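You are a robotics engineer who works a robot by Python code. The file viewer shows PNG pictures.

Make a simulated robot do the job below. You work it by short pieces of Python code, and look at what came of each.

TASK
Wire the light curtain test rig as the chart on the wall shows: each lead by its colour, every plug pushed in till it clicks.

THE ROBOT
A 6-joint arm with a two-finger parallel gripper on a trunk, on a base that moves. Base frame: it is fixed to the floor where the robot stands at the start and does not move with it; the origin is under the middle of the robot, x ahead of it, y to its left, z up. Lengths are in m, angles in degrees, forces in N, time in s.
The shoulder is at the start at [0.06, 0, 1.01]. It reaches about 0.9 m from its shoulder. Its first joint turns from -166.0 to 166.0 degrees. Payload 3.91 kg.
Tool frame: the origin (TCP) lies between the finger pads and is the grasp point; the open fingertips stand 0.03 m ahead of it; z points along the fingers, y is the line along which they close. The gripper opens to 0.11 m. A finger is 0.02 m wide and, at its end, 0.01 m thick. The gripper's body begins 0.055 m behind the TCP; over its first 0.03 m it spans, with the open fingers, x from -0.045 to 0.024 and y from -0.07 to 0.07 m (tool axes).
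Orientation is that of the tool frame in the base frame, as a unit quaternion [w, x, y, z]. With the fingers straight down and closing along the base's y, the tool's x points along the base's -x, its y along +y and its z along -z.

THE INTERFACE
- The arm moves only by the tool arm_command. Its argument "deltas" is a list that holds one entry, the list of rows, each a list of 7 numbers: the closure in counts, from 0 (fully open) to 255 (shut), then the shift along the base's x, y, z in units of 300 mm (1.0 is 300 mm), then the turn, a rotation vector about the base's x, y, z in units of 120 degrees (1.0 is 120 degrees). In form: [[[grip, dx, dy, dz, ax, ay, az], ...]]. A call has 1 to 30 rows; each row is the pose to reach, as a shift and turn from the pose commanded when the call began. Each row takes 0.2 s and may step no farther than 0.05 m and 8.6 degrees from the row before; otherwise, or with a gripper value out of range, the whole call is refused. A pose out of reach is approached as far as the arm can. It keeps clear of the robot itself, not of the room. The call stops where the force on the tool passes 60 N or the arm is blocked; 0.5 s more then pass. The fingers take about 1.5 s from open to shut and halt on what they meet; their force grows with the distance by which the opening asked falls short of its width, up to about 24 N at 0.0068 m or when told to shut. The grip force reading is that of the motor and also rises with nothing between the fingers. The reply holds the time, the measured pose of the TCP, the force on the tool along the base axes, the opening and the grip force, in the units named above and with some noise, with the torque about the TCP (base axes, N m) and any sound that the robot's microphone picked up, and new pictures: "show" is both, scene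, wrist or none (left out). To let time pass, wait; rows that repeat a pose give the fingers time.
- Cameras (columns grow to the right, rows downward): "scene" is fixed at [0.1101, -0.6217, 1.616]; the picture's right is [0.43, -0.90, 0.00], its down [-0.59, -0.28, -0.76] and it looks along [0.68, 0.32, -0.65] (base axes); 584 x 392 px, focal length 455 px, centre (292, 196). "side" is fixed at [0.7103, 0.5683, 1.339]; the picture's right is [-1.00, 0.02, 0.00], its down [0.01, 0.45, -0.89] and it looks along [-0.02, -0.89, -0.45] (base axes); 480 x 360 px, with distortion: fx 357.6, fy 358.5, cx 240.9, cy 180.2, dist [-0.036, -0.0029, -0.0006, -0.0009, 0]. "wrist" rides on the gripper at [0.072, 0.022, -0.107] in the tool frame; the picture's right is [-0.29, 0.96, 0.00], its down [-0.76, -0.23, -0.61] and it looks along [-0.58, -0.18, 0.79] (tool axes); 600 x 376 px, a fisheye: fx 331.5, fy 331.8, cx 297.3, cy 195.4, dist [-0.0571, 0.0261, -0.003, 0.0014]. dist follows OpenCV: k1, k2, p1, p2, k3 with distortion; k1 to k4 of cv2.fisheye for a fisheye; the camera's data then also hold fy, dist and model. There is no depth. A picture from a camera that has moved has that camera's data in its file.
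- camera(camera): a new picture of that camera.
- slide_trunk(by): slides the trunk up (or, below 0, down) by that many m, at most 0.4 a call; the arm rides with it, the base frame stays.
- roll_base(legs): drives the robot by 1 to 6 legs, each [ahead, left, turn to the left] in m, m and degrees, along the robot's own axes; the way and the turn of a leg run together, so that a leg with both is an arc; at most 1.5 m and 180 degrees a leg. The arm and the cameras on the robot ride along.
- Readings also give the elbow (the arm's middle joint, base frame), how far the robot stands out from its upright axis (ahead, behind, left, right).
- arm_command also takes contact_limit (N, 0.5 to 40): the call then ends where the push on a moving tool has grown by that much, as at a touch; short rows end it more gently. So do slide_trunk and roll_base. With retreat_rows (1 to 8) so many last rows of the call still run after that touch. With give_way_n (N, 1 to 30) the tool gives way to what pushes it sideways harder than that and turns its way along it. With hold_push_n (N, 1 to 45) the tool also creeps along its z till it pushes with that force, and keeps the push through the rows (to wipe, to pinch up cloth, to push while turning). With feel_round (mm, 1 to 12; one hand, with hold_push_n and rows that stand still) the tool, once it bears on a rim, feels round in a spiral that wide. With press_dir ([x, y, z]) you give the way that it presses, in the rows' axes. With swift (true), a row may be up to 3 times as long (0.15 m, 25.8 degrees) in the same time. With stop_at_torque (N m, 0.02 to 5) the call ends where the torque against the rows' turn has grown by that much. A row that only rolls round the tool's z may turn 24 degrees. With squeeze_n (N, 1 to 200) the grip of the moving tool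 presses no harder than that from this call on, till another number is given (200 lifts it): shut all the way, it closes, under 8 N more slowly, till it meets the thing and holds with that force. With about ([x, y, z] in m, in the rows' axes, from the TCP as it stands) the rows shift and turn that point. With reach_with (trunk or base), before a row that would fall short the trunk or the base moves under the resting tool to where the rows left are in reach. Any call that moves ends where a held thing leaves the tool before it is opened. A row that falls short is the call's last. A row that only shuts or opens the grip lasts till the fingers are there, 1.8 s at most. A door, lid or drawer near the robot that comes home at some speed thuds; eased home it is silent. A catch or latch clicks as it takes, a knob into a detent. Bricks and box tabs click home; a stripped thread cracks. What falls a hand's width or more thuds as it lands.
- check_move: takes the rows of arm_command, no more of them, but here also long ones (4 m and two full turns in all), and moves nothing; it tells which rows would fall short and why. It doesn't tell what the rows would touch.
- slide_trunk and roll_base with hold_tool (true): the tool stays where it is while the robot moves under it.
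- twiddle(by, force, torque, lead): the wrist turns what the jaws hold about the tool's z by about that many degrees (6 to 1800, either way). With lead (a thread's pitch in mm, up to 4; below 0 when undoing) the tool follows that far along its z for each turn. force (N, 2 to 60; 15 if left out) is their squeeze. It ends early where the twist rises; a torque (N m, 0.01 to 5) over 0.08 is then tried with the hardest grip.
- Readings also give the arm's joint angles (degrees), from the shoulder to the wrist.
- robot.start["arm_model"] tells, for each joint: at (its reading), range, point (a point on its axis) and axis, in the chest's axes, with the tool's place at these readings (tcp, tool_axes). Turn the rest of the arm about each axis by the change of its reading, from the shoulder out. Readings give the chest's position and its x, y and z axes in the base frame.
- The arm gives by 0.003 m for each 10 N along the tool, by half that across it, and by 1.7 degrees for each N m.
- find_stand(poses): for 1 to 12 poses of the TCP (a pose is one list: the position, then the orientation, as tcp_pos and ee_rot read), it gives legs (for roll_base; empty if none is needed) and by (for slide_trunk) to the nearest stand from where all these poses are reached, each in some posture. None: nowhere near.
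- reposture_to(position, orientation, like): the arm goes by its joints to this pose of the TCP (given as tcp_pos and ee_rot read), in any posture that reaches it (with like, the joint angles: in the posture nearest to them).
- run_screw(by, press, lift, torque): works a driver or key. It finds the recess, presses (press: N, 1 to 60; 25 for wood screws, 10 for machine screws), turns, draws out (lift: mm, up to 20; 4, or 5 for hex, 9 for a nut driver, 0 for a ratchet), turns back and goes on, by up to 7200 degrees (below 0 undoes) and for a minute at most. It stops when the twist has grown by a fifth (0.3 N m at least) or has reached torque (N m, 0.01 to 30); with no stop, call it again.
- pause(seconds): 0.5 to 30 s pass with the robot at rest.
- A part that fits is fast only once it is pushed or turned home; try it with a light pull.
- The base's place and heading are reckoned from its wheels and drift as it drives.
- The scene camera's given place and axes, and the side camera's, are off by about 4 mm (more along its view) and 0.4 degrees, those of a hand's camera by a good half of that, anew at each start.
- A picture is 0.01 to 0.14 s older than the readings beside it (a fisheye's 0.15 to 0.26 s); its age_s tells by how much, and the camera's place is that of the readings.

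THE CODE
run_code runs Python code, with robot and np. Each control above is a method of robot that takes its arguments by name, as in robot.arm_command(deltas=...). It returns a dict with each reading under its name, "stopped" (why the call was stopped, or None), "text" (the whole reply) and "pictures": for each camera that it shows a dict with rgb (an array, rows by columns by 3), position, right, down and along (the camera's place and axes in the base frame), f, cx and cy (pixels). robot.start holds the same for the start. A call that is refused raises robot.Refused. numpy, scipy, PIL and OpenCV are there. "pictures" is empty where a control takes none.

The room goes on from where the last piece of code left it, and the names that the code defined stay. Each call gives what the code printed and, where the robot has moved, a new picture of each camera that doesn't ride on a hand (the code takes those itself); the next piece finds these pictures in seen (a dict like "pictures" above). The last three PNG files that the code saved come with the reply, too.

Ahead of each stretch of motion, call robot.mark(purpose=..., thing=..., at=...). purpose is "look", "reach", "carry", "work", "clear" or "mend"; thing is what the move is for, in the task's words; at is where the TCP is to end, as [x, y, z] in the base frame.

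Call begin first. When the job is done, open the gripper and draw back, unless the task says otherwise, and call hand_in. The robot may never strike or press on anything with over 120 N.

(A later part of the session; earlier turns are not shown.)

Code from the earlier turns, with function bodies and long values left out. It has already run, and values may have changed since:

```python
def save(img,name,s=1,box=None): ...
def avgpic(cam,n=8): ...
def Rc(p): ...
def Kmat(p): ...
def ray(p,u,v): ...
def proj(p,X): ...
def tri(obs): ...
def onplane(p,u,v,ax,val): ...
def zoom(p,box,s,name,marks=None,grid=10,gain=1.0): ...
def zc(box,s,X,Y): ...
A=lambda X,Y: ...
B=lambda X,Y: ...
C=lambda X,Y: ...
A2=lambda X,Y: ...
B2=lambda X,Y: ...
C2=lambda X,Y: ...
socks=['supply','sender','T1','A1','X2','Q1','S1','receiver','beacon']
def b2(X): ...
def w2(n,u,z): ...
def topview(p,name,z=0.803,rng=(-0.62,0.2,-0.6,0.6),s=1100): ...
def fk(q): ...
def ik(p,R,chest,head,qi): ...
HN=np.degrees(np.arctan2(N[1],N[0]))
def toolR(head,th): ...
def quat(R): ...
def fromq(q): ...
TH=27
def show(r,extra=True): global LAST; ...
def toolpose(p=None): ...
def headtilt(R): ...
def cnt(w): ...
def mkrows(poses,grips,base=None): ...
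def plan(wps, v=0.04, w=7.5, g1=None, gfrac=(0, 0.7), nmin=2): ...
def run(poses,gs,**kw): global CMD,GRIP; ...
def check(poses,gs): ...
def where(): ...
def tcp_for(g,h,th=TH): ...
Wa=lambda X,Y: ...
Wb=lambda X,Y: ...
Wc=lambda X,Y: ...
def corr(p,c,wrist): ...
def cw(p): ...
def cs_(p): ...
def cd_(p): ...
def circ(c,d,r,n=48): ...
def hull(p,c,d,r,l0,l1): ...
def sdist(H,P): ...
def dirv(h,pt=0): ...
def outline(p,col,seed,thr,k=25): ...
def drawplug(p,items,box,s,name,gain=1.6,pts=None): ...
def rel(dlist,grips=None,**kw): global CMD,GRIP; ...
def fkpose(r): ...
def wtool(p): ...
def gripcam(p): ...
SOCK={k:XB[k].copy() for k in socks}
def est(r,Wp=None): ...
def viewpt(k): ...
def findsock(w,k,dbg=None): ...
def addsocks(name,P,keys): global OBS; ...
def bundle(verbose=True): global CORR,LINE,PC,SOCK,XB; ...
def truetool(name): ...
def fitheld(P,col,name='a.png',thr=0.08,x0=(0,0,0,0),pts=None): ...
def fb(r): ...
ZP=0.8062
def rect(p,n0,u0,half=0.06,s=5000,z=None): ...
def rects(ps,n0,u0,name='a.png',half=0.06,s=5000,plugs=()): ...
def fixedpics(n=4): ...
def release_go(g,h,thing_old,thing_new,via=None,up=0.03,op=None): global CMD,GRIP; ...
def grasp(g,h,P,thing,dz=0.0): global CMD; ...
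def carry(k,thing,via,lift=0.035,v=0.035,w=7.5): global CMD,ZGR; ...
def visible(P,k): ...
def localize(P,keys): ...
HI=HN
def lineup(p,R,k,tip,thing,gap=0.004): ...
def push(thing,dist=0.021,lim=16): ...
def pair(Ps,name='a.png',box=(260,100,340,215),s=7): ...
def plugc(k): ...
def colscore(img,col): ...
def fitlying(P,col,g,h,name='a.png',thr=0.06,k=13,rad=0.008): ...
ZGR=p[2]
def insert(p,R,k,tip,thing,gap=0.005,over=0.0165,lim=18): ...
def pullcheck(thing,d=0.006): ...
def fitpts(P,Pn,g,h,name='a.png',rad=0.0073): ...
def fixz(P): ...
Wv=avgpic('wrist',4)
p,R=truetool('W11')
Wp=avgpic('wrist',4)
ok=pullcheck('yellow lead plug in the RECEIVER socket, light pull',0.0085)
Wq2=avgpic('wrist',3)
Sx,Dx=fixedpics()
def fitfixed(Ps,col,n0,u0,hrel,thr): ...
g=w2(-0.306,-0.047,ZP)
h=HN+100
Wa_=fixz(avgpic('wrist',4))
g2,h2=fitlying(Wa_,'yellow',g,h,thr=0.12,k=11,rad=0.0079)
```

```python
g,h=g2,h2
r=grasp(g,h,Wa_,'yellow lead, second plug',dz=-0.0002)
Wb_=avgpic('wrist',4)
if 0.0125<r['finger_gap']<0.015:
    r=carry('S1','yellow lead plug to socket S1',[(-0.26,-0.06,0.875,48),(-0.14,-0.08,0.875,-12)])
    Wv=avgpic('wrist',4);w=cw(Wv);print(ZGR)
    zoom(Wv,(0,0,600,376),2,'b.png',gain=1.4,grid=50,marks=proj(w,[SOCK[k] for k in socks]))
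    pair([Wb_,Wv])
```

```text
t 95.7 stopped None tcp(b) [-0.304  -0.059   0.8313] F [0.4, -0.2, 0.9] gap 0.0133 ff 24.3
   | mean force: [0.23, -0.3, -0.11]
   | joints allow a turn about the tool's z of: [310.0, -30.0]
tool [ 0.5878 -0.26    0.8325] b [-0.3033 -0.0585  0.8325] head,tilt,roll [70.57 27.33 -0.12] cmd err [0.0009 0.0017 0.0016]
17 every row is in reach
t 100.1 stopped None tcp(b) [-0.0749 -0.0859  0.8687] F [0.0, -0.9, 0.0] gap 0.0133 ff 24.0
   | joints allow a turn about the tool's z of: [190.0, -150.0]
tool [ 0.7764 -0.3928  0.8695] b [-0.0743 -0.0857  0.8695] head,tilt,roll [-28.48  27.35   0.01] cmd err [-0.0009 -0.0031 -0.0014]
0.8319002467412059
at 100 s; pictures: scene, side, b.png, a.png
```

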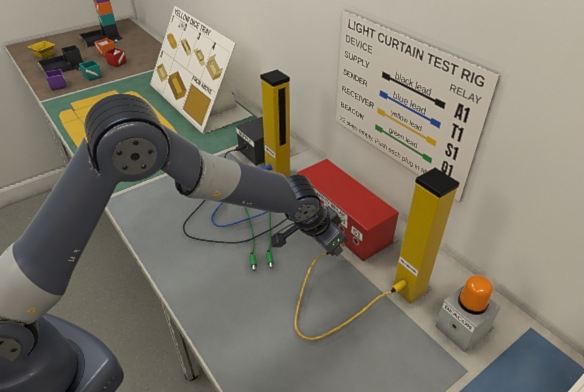

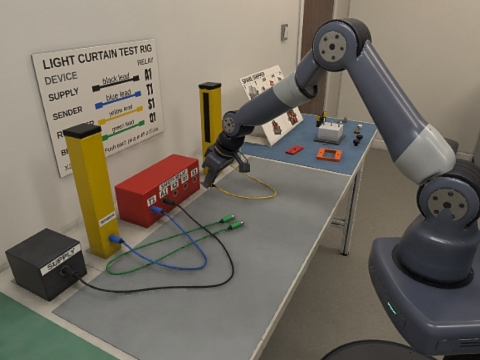

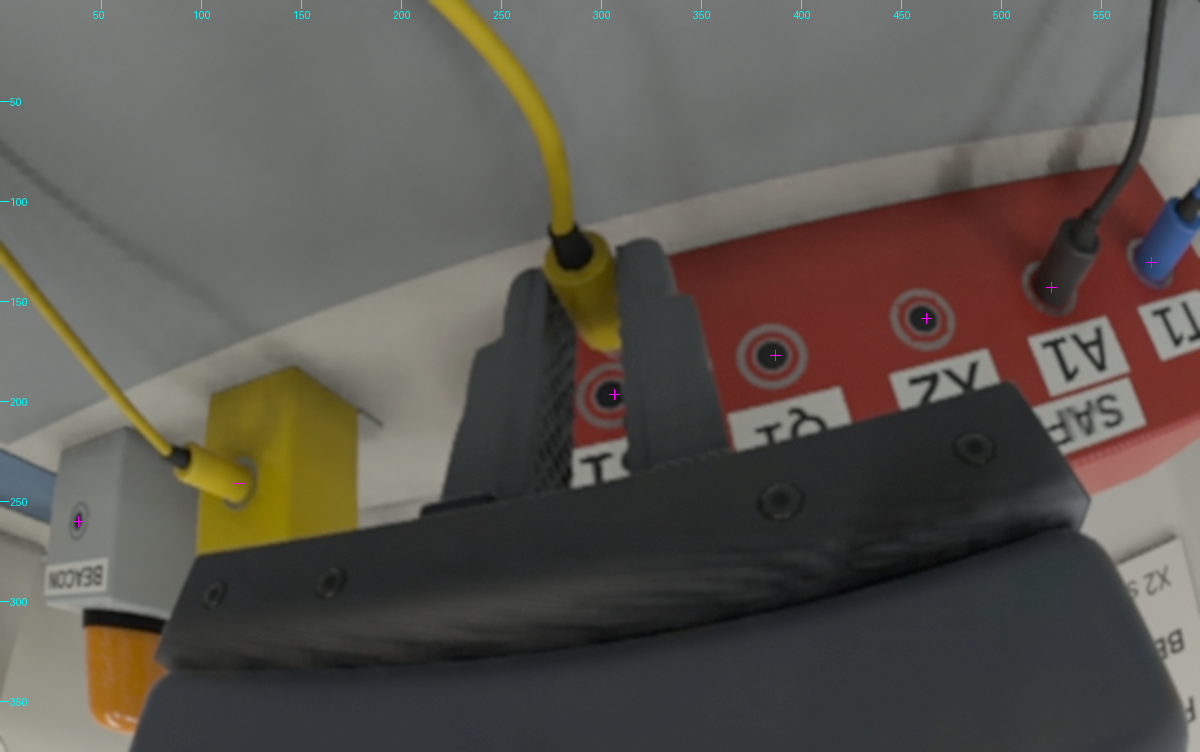

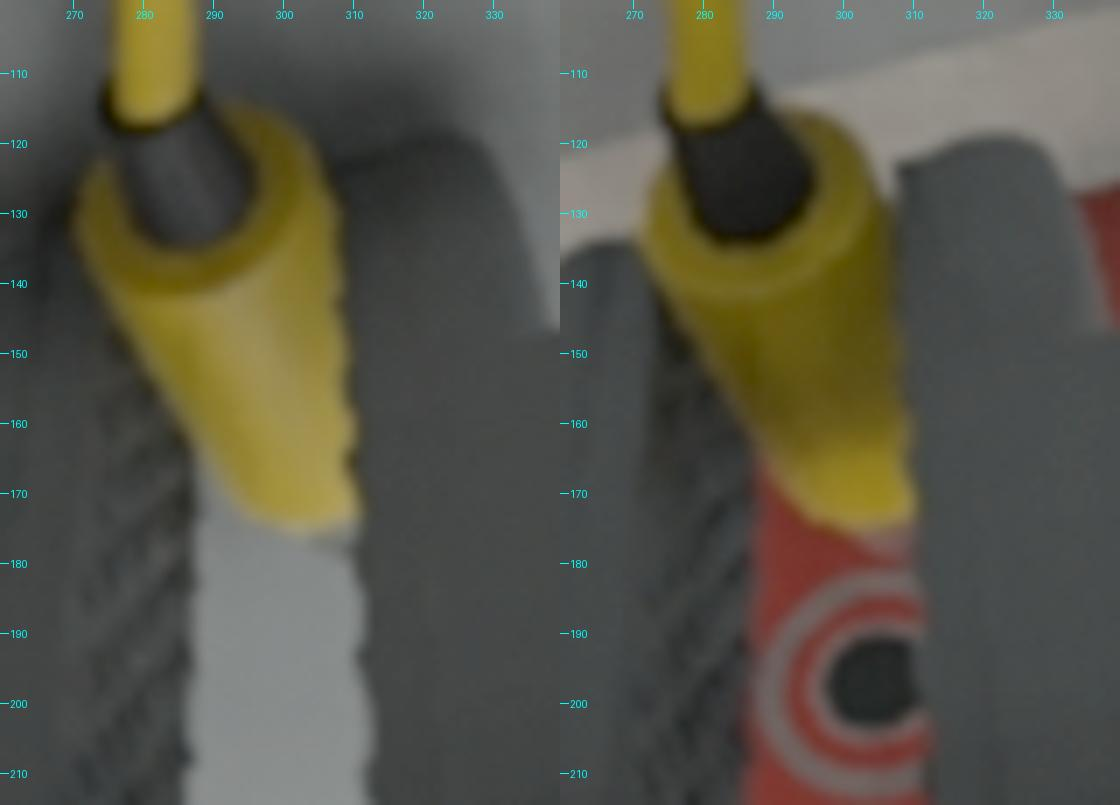

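```python
p,R=localize(Wv,['S1','Q1','X2','beacon'])
r=insert(p,R,'S1',[0.0268,0.0,-0.0011],'yellow lead plug into socket S1',over=0.019,lim=22)
Wp=avgpic('wrist',4);pair([Wv,Wp])
```

```text
loc corr [ 0.0014 -0.0002 -0.0002] [0.0194 0.035  0.0428] res [ 0.5 -0.  -0.2  0.1 -0.1 -0.1 -0.2  0.1]
socket in grip frame [ 0.0541 -0.0099 -0.0011] [-28.49  27.35  -0.05]
move [ 0.0223 -0.01    0.0002]
t 103.0 stopped None tcp(b) [-0.0332 -0.0937  0.8693] F [-11.7, 3.5, -0.1] gap 0.0133 ff 23.9
   | joints allow a turn about the tool's z of: [180.0, -150.0]
   | heard: snap
tool [ 0.8095 -0.4197  0.8701] b [-0.0324 -0.0938  0.8701] head,tilt,roll [-28.65  26.53  -0.14] cmd err [-0.0038  0.0006 -0.001 ]
force n,u,z [-11.9584  -2.4774  -0.1   ] [0.07, 0.25, -0.07]
at 103 s; pictures: scene, side, c.png, a.png
```

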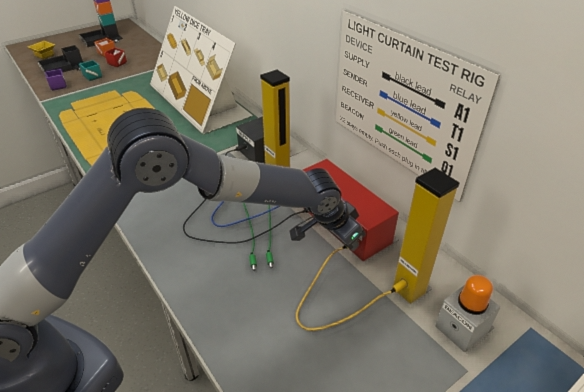

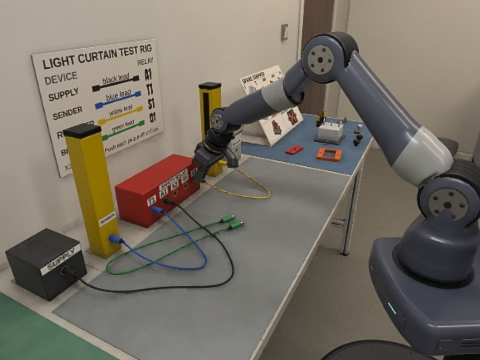

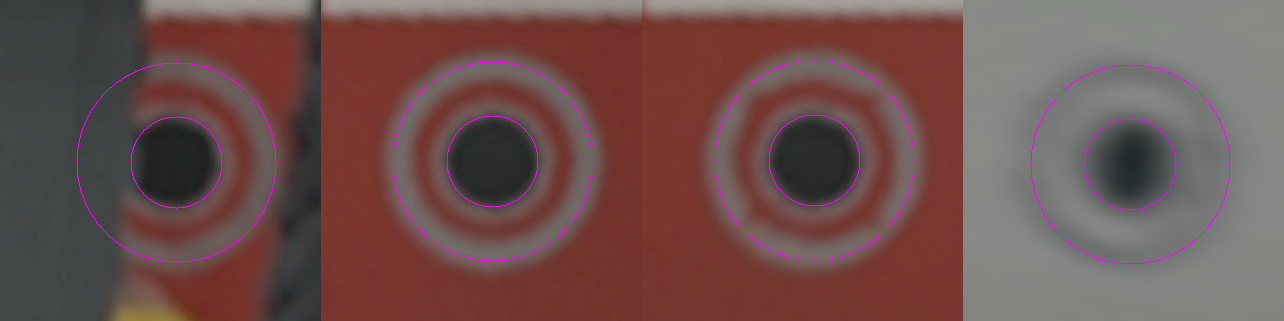

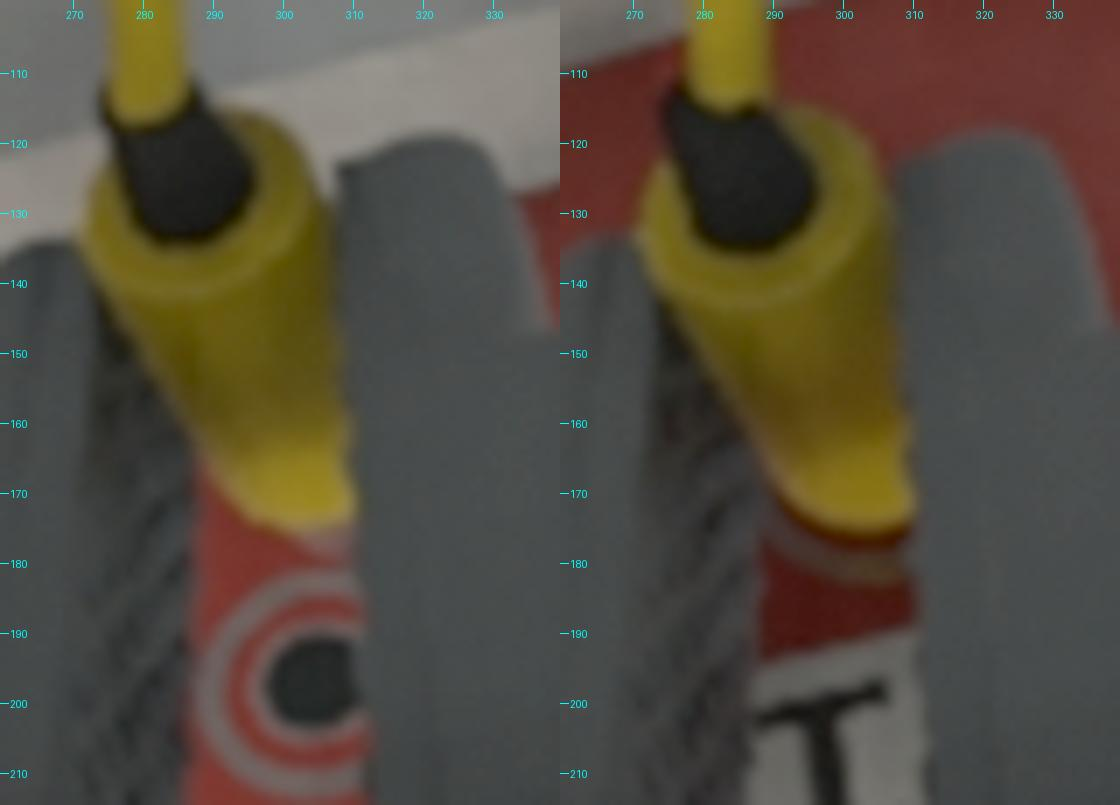

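```python
ok=pullcheck('yellow lead plug in socket S1, light pull',0.0068);print(ok)
Wq2=avgpic('wrist',3);pair([Wp,Wq2])
Sx,Dx=fixedpics()
rects([Sx,Dx],-0.20,0.015,'b.png',plugs=[plugc('green_near'),plugc('green_far')])
topview(Dx,'c.png')
```

```text
t 103.8 stopped None tcp(b) [-0.0335 -0.0937  0.8689] F [0.4, -3.3, -2.4] gap 0.0133 ff 23.5
   | mean force: [0.3, -2.32, -2.51]
   | joints allow a turn about the tool's z of: [180.0, -150.0]
force n,u,z [ 1.366  -1.8991 -2.51  ]
t 104.5 stopped None tcp(b) [-0.0336 -0.0936  0.8688] F [1.6, -4.7, -3.0] gap 0.0133 ff 23.6
   | mean force: [1.22, -4.93, -3.07]
   | joints allow a turn about the tool's z of: [180.0, -150.0]
force n,u,z [ 3.4153 -3.7589 -3.07  ]
tool came back -0.0011
True
at 105 s; pictures: scene, side, a.png, b.png, c.png
```

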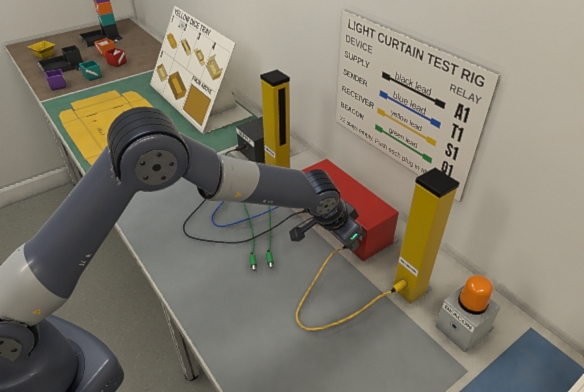

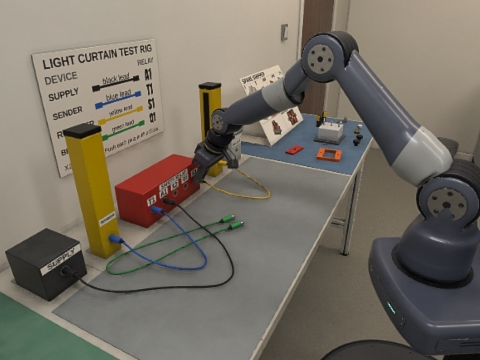

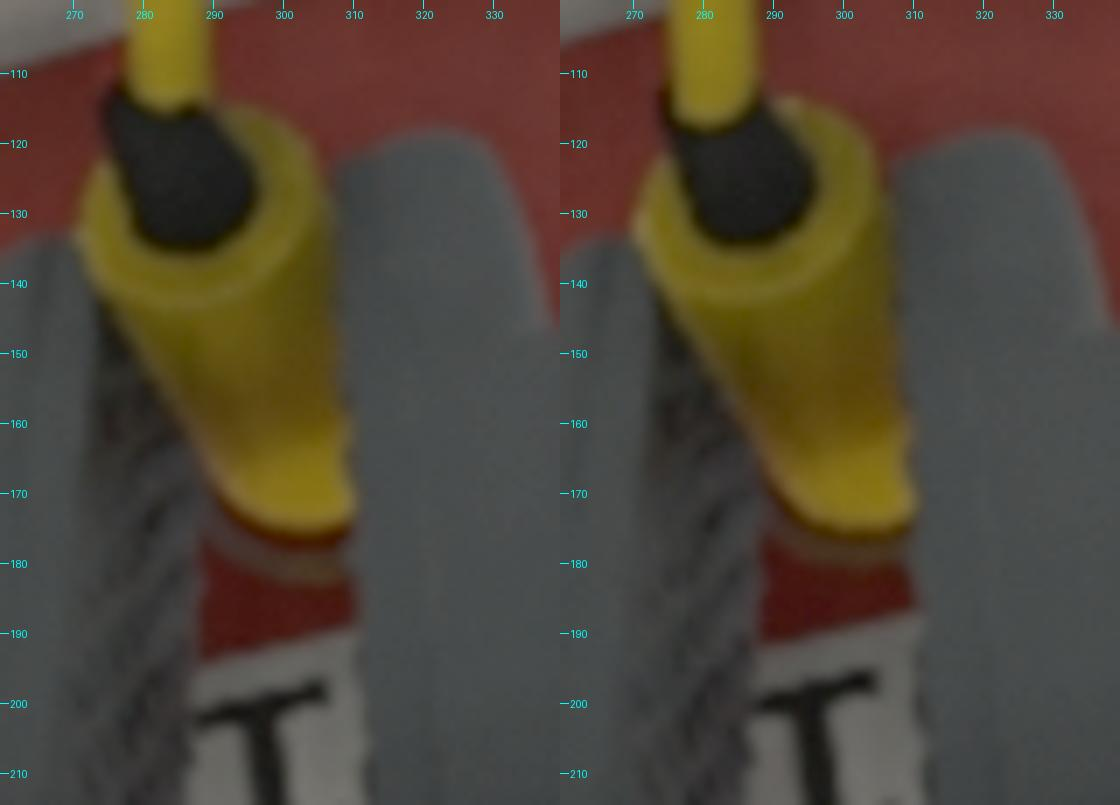

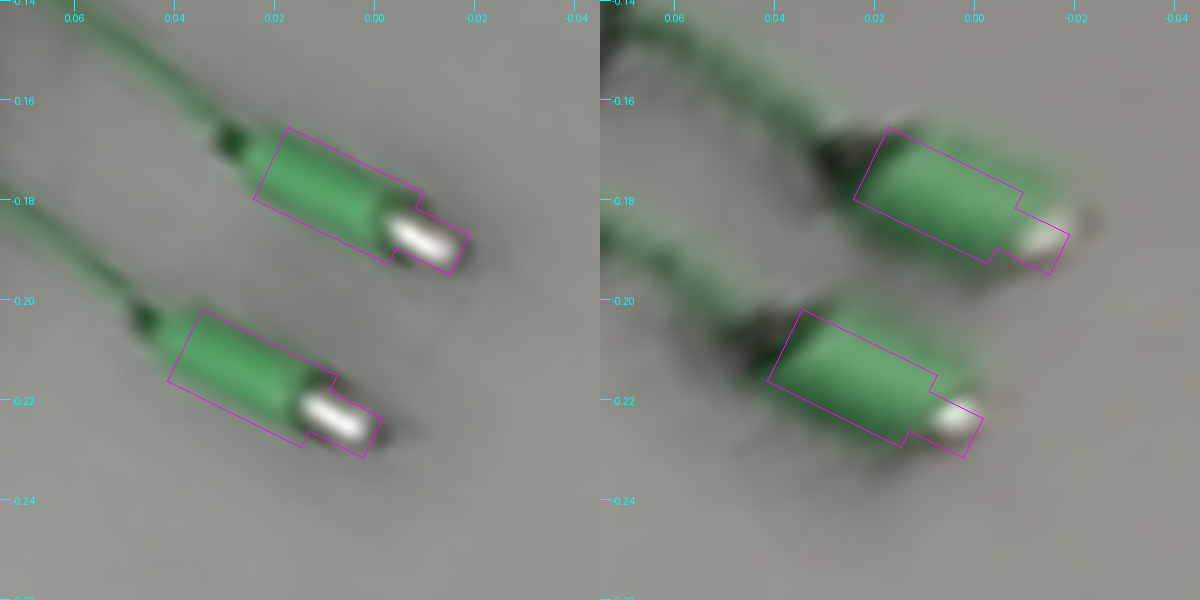

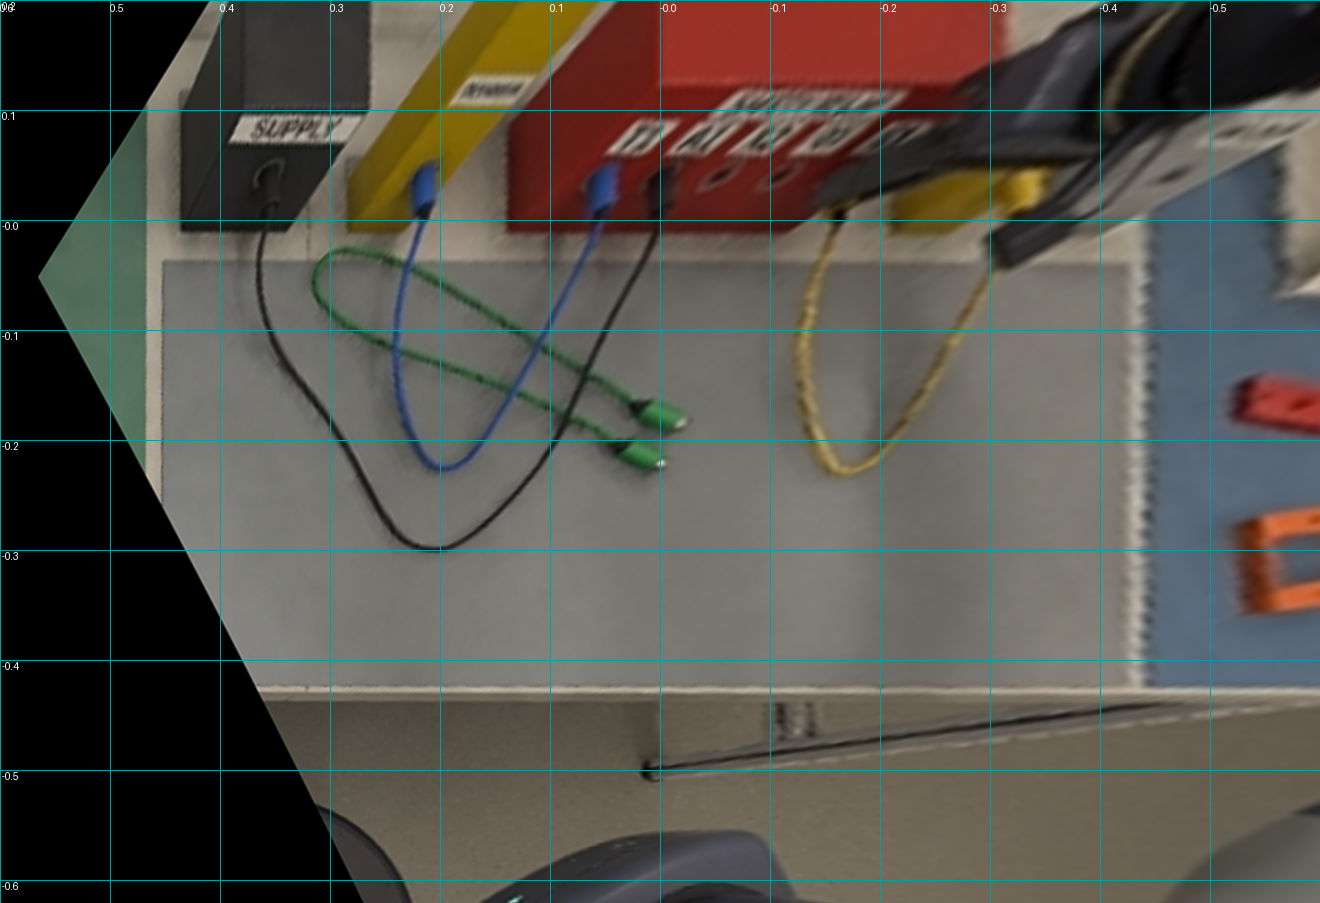

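```python
g,h=plugc('green_far');print(h)
r=release_go(g,h,'yellow lead plug in socket S1','green lead, first plug',via=[(tcp_for(w2(-0.13,-0.04,0.885),HI-55),HI-55,TH)])
Wa_=fixz(avgpic('wrist',4))
g2,h2=fitlying(Wa_,'green',g,h,thr=0.07,k=11,rad=0.0079)
```

```text
-144.31921082508725
t 105.6 stopped None tcp(b) [-0.0347 -0.0943  0.8693] F [-0.3, -0.3, 1.3] gap 0.0314 ff 0.0
   | mean force: [0.27, -0.73, -0.01]
   | joints allow a turn about the tool's z of: [180.0, -150.0]
18 every row is in reach
t 109.4 stopped None tcp(b) [-0.1755  0.019   0.8631] F [0.2, -0.5, -0.6] gap 0.0314 ff 0.0
   | joints allow a turn about the tool's z of: [30.0, -300.0]
tool [ 0.7367 -0.2533  0.8636] b [-0.1755  0.0182  0.8636] head,tilt,roll [-144.03   26.79    0.25] cmd err [-0.0019  0.0004  0.0024]
plug [-0.1811  0.0078  0.8062] head -148.6 res 0.92 moved [-0.0019  0.0005  0.    ]
at 109 s; pictures: scene, side, a.png
```

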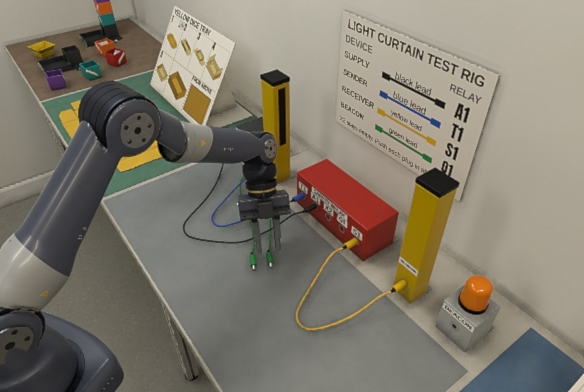

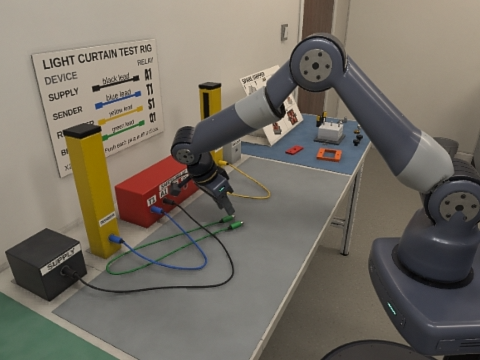

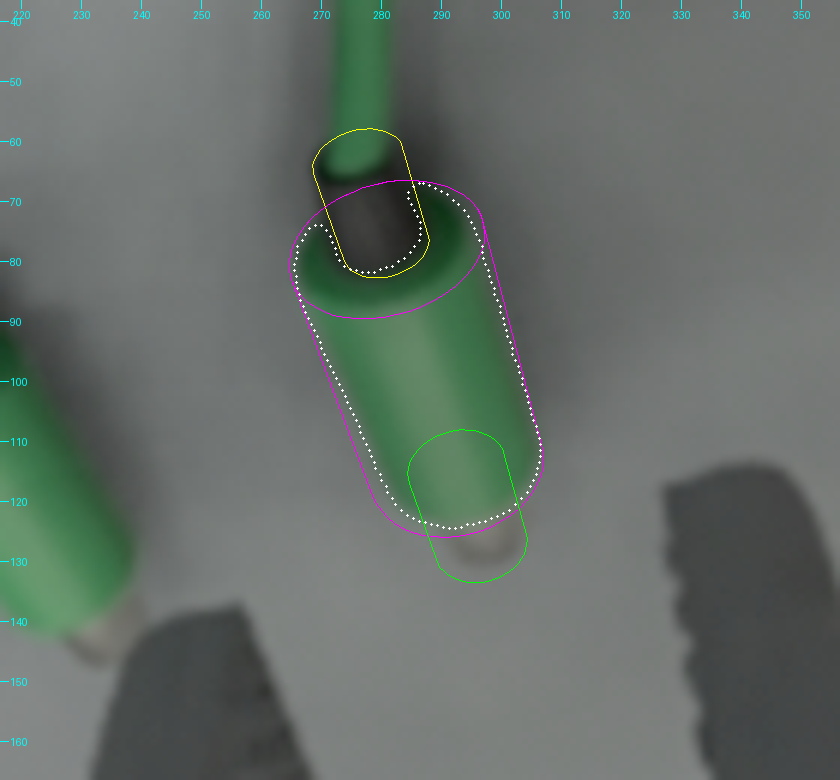

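```python
g2,h2=fitlying(Wa_,'green',g,h,thr=0.07,k=11,rad=0.0074)
g,h=g2,float(np.clip(h2,-147.5,-144.5))
r=grasp(g,h,Wa_,'green lead, first plug',dz=-0.0004)
Wb_=avgpic('wrist',4)
if 0.0125<r['finger_gap']<0.015:
    r=carry('Q1','green lead plug to socket Q1',[(-0.168,-0.022,0.852,-115),(-0.115,-0.031,0.86,-52)],lift=0.02)
    Wv=avgpic('wrist',4);w=cw(Wv);print(ZGR)
    zoom(Wv,(0,0,600,376),2,'b.png',gain=1.4,grid=50,marks=proj(w,[SOCK[k] for k in socks]))
    pair([Wb_,Wv])
```

```text
plug [-0.1809  0.0078  0.8062] head -146.7 res 0.21 moved [-0.0017  0.0005  0.    ]
t 111.3 stopped None tcp(b) [-0.1748  0.021   0.8311] F [-1.5, 3.9, 5.9] gap 0.014 ff 24.5
   | mean force: [-1.07, 2.06, 4.35]
   | joints allow a turn about the tool's z of: [30.0, -310.0]
tool [ 0.7392 -0.2526  0.8316] b [-0.1736  0.0199  0.8316] head,tilt,roll [-146.32   27.      0.01] cmd err [0.0016 0.0002 0.0009]
19 every row is in reach
t 115.5 stopped None tcp(b) [-0.075  -0.0331  0.8681] F [0.9, -0.2, 0.2] gap 0.014 ff 23.6
   | joints allow a turn about the tool's z of: [180.0, -160.0]
tool [ 0.8009 -0.3449  0.8698] b [-0.0755 -0.032   0.8698] head,tilt,roll [-28.01  26.62   0.28] cmd err [-0.0002  0.0008 -0.0012]
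0.8313520877282384
at 116 s; pictures: scene, side, b.png, a.png
```

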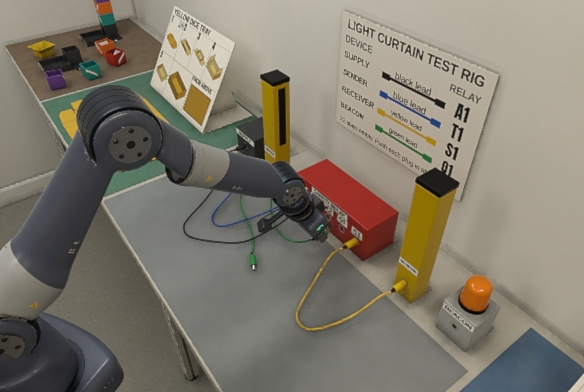

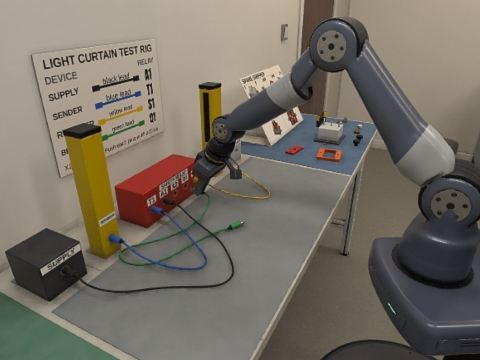

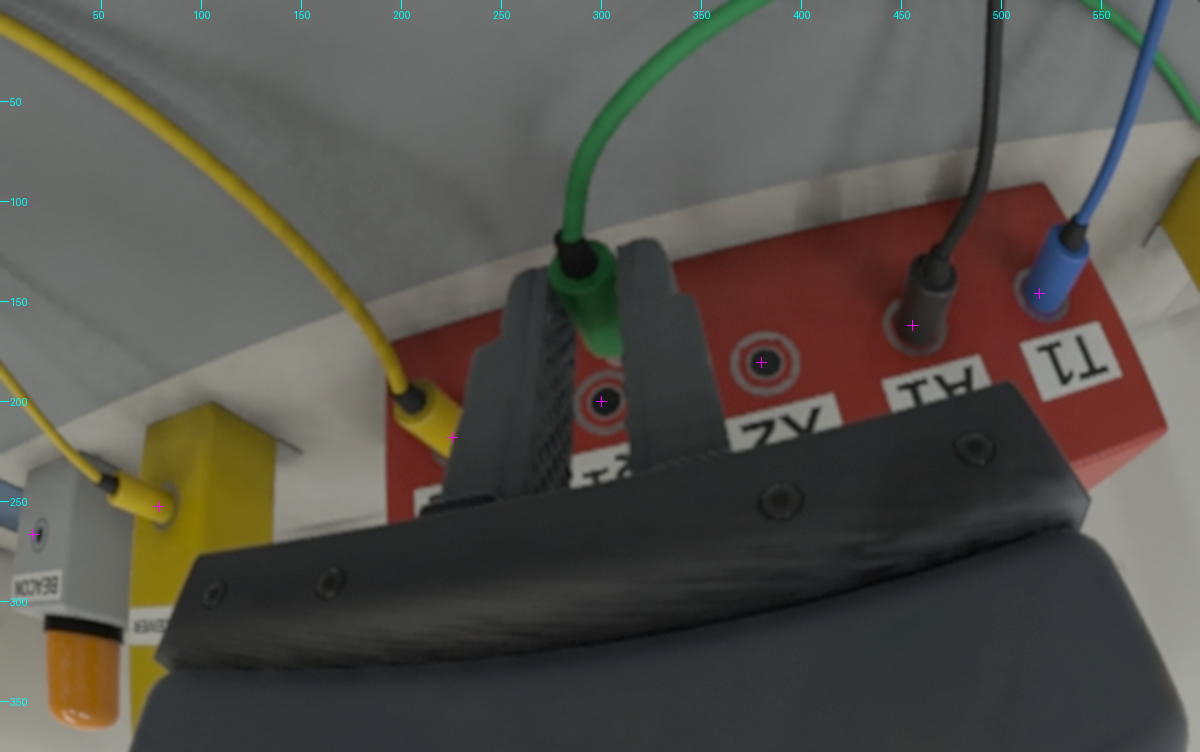

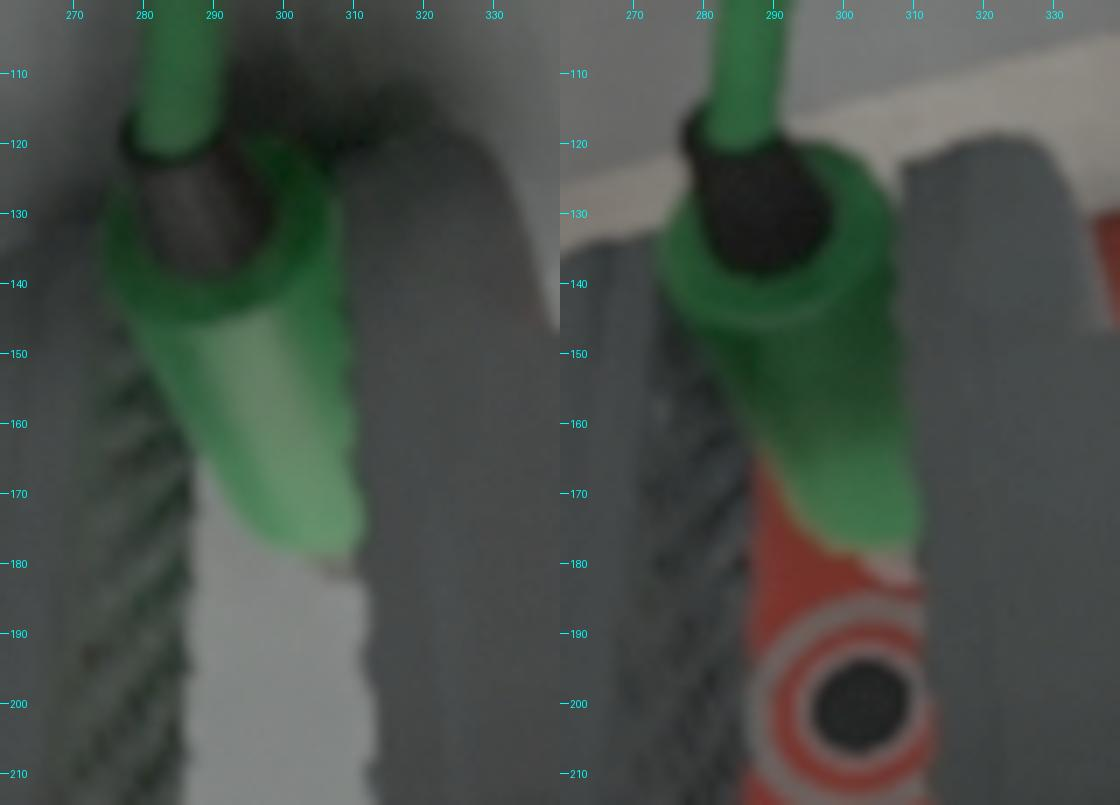

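```python
p,R=localize(Wv,['Q1','X2','beacon'])
r=insert(p,R,'Q1',[0.0295,0.0002,-0.0007],'green lead plug into socket Q1',over=0.0195,lim=22)
Wp=avgpic('wrist',4);pair([Wv,Wp])
```

```text
loc corr [-0.0003 -0.0002 -0.001 ] [ 0.0162  0.288  -0.0746] res [ 0.2 -0.1 -0.1  0.1 -0.4 -0. ]
socket in grip frame [ 0.0569 -0.0121 -0.0004] [-28.3   26.58   0.23]
move [ 0.0224 -0.0123  0.    ]
t 118.4 stopped None tcp(b) [-0.0361 -0.0446  0.8682] F [-16.1, 9.1, 0.6] gap 0.0138 ff 23.7
   | joints allow a turn about the tool's z of: [180.0, -160.0]
   | heard: snap
tool [ 0.8296 -0.375   0.8692] b [-0.0359 -0.0448  0.8692] head,tilt,roll [-27.96  25.56   0.24] cmd err [-0.007   0.0038 -0.0017]
force n,u,z [-18.4903   0.3606   0.6   ] [0.17, 0.29, 0.0]
at 118 s; pictures: scene, side, c.png, a.png
```

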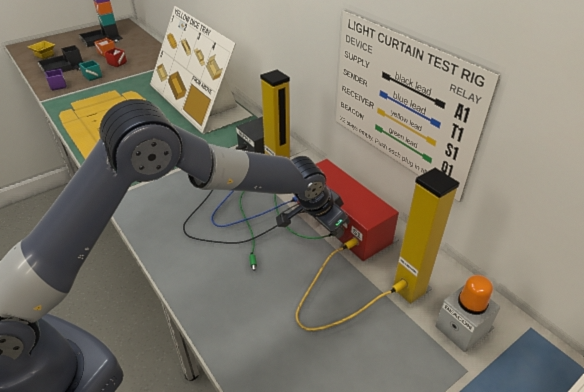

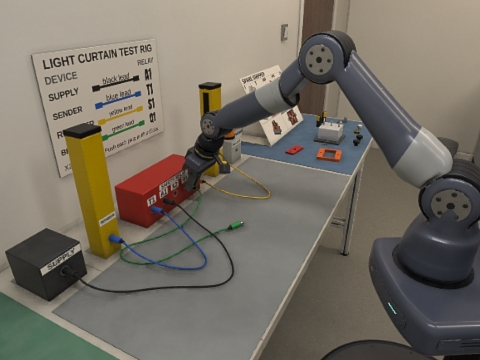

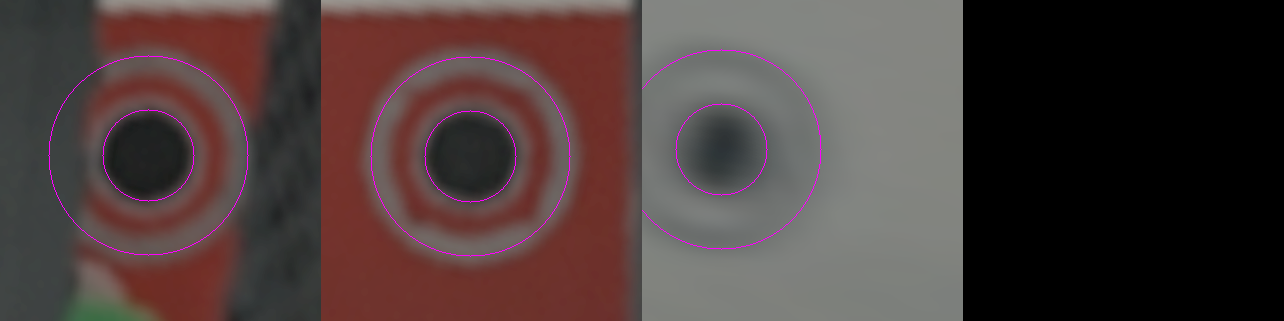

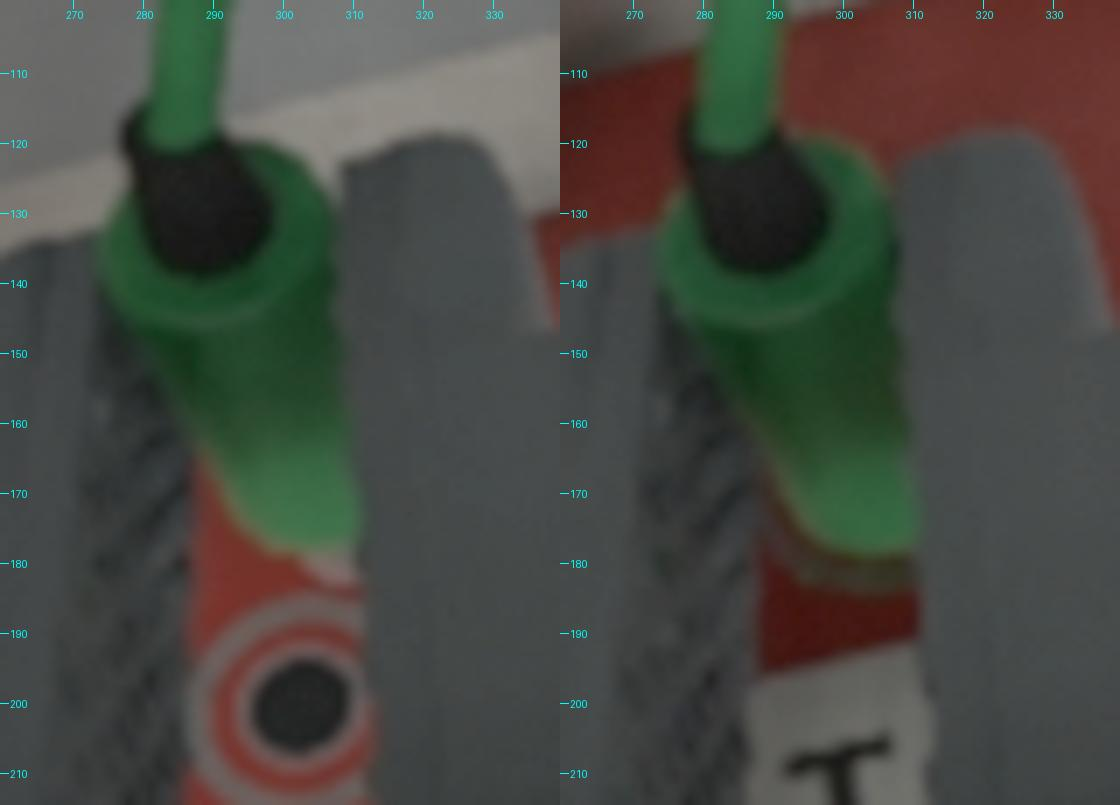

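```python
ok=pullcheck('green lead plug in socket Q1, light pull',0.0099);print(ok)
Wq2=avgpic('wrist',3);pair([Wp,Wq2])
Sx,Dx=fixedpics()
rects([Sx,Dx],-0.21,0.025,'b.png',plugs=[plugc('green_near')])
topview(Dx,'c.png')
```

```text
t 119.3 stopped None tcp(b) [-0.0361 -0.0449  0.869 ] F [1.8, 0.2, -0.7] gap 0.0138 ff 23.8
   | mean force: [2.37, 0.58, -0.89]
   | joints allow a turn about the tool's z of: [180.0, -160.0]
force n,u,z [ 1.8101  1.6361 -0.89  ]
t 120.0 stopped None tcp(b) [-0.0362 -0.0449  0.8688] F [5.0, -2.1, -0.9] gap 0.0138 ff 24.0
   | mean force: [4.6, -1.21, -1.15]
   | joints allow a turn about the tool's z of: [180.0, -160.0]
force n,u,z [ 4.6227  1.1202 -1.15  ]
tool came back -0.0003
True
at 120 s; pictures: scene, side, a.png, b.png, c.png
```

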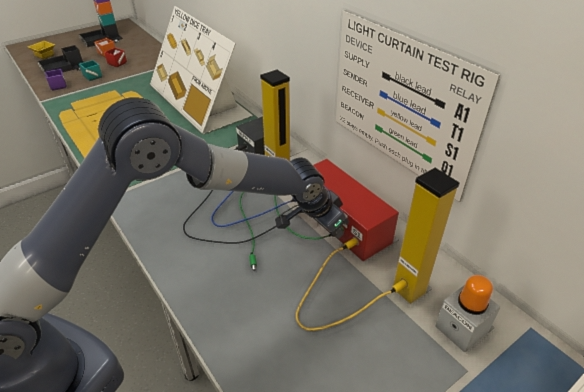

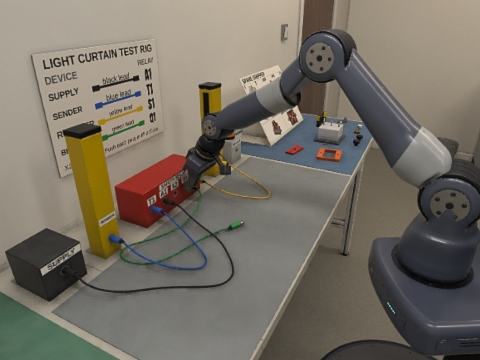

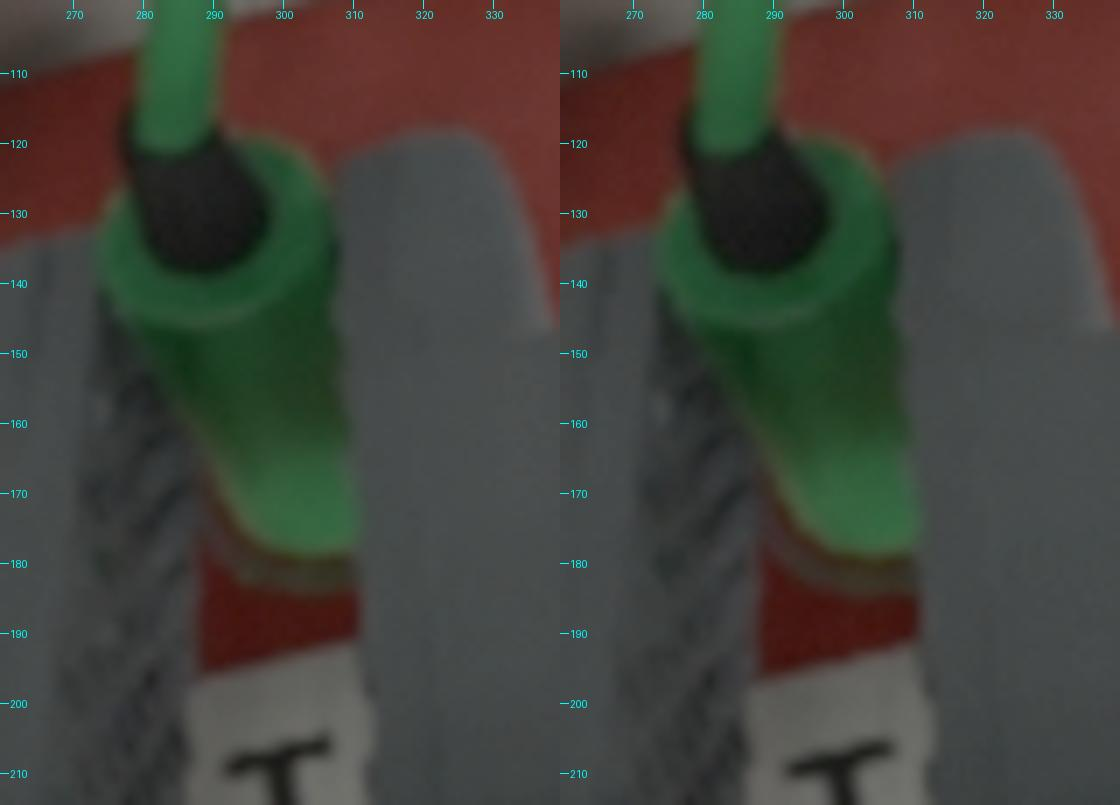

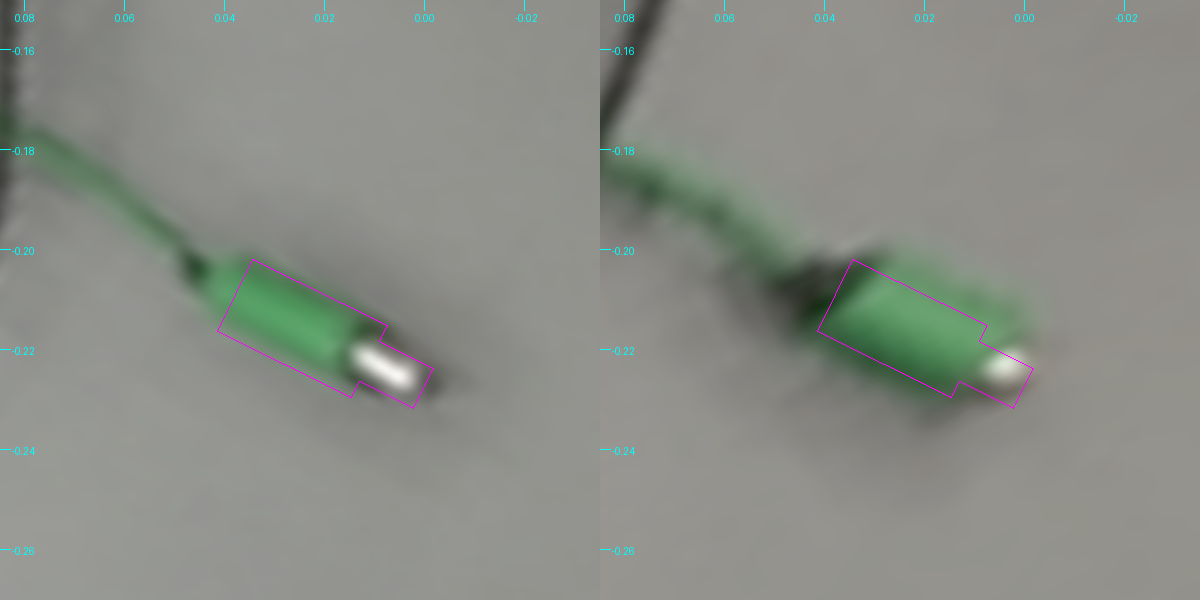

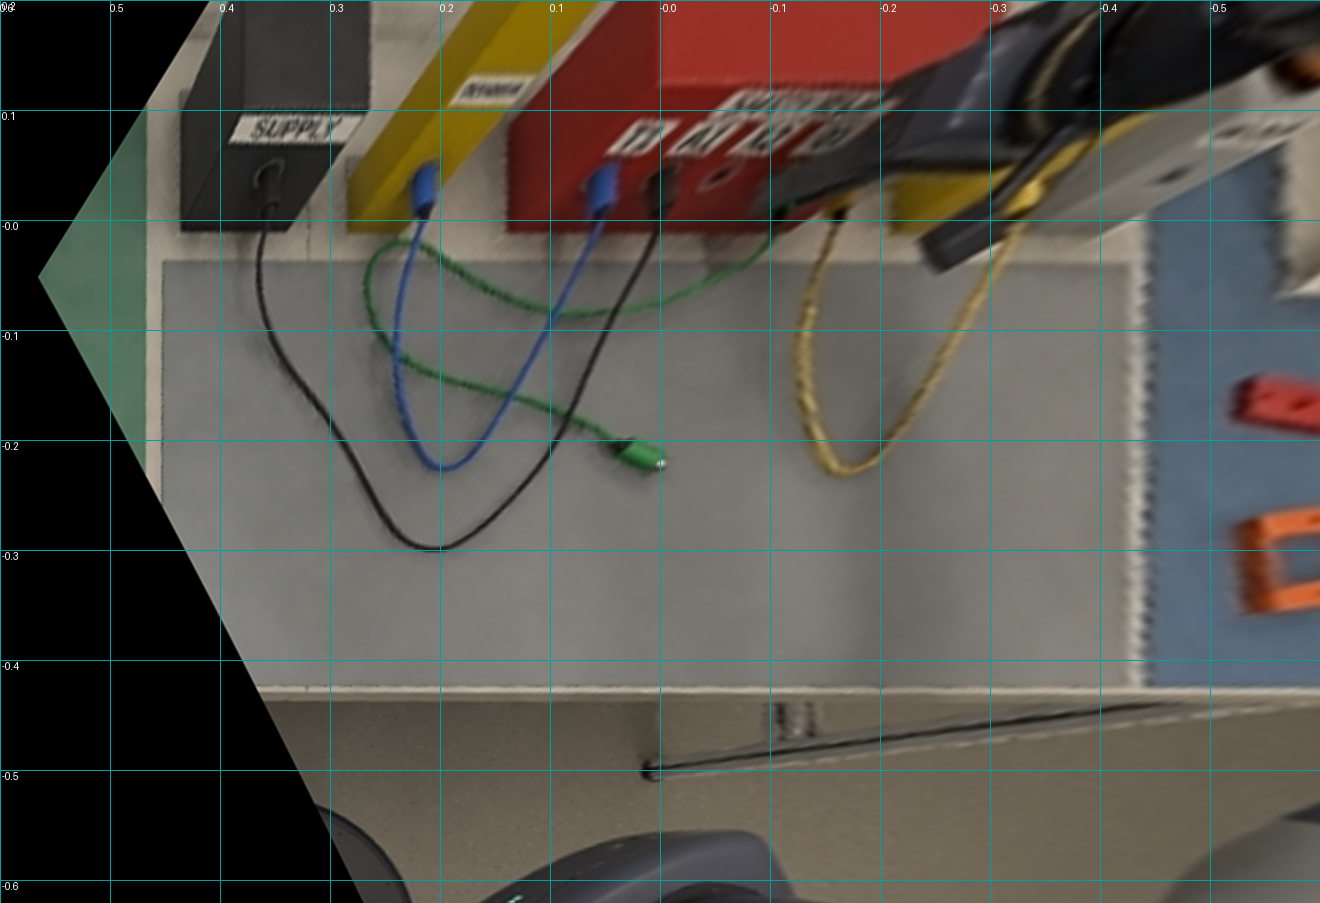

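```python
g,h=plugc('green_near');h=-145.0
r=release_go(g,h,'green lead plug in socket Q1','green lead, second plug',via=[(tcp_for(w2(-0.14,-0.005,0.885),HI-55),HI-55,TH)])
Wa_=fixz(avgpic('wrist',4))
g2,h2=fitlying(Wa_,'green',g,h,thr=0.07,k=11,rad=0.0074)
```

```text
t 121.0 stopped None tcp(b) [-0.037  -0.0471  0.8684] F [-0.4, -0.2, 0.0] gap 0.0308 ff 0.0
   | mean force: [0.93, -0.49, -0.14]
   | joints allow a turn about the tool's z of: [180.0, -160.0]
19 every row is in reach
t 125.3 stopped None tcp(b) [-0.2126  0.0347  0.8624] F [-0.2, 0.1, 0.0] gap 0.0308 ff 0.1
   | joints allow a turn about the tool's z of: [30.0, -310.0]
tool [ 0.7124 -0.2216  0.8625] b [-0.2119  0.0345  0.8625] head,tilt,roll [-144.85   27.2    -0.12] cmd err [-0.0023 -0.0004  0.0014]
plug [-0.2159  0.0225  0.8062] head -144.5 res 0.31 moved [-0.0001 -0.002   0.    ]
at 125 s; pictures: scene, side, a.png
```

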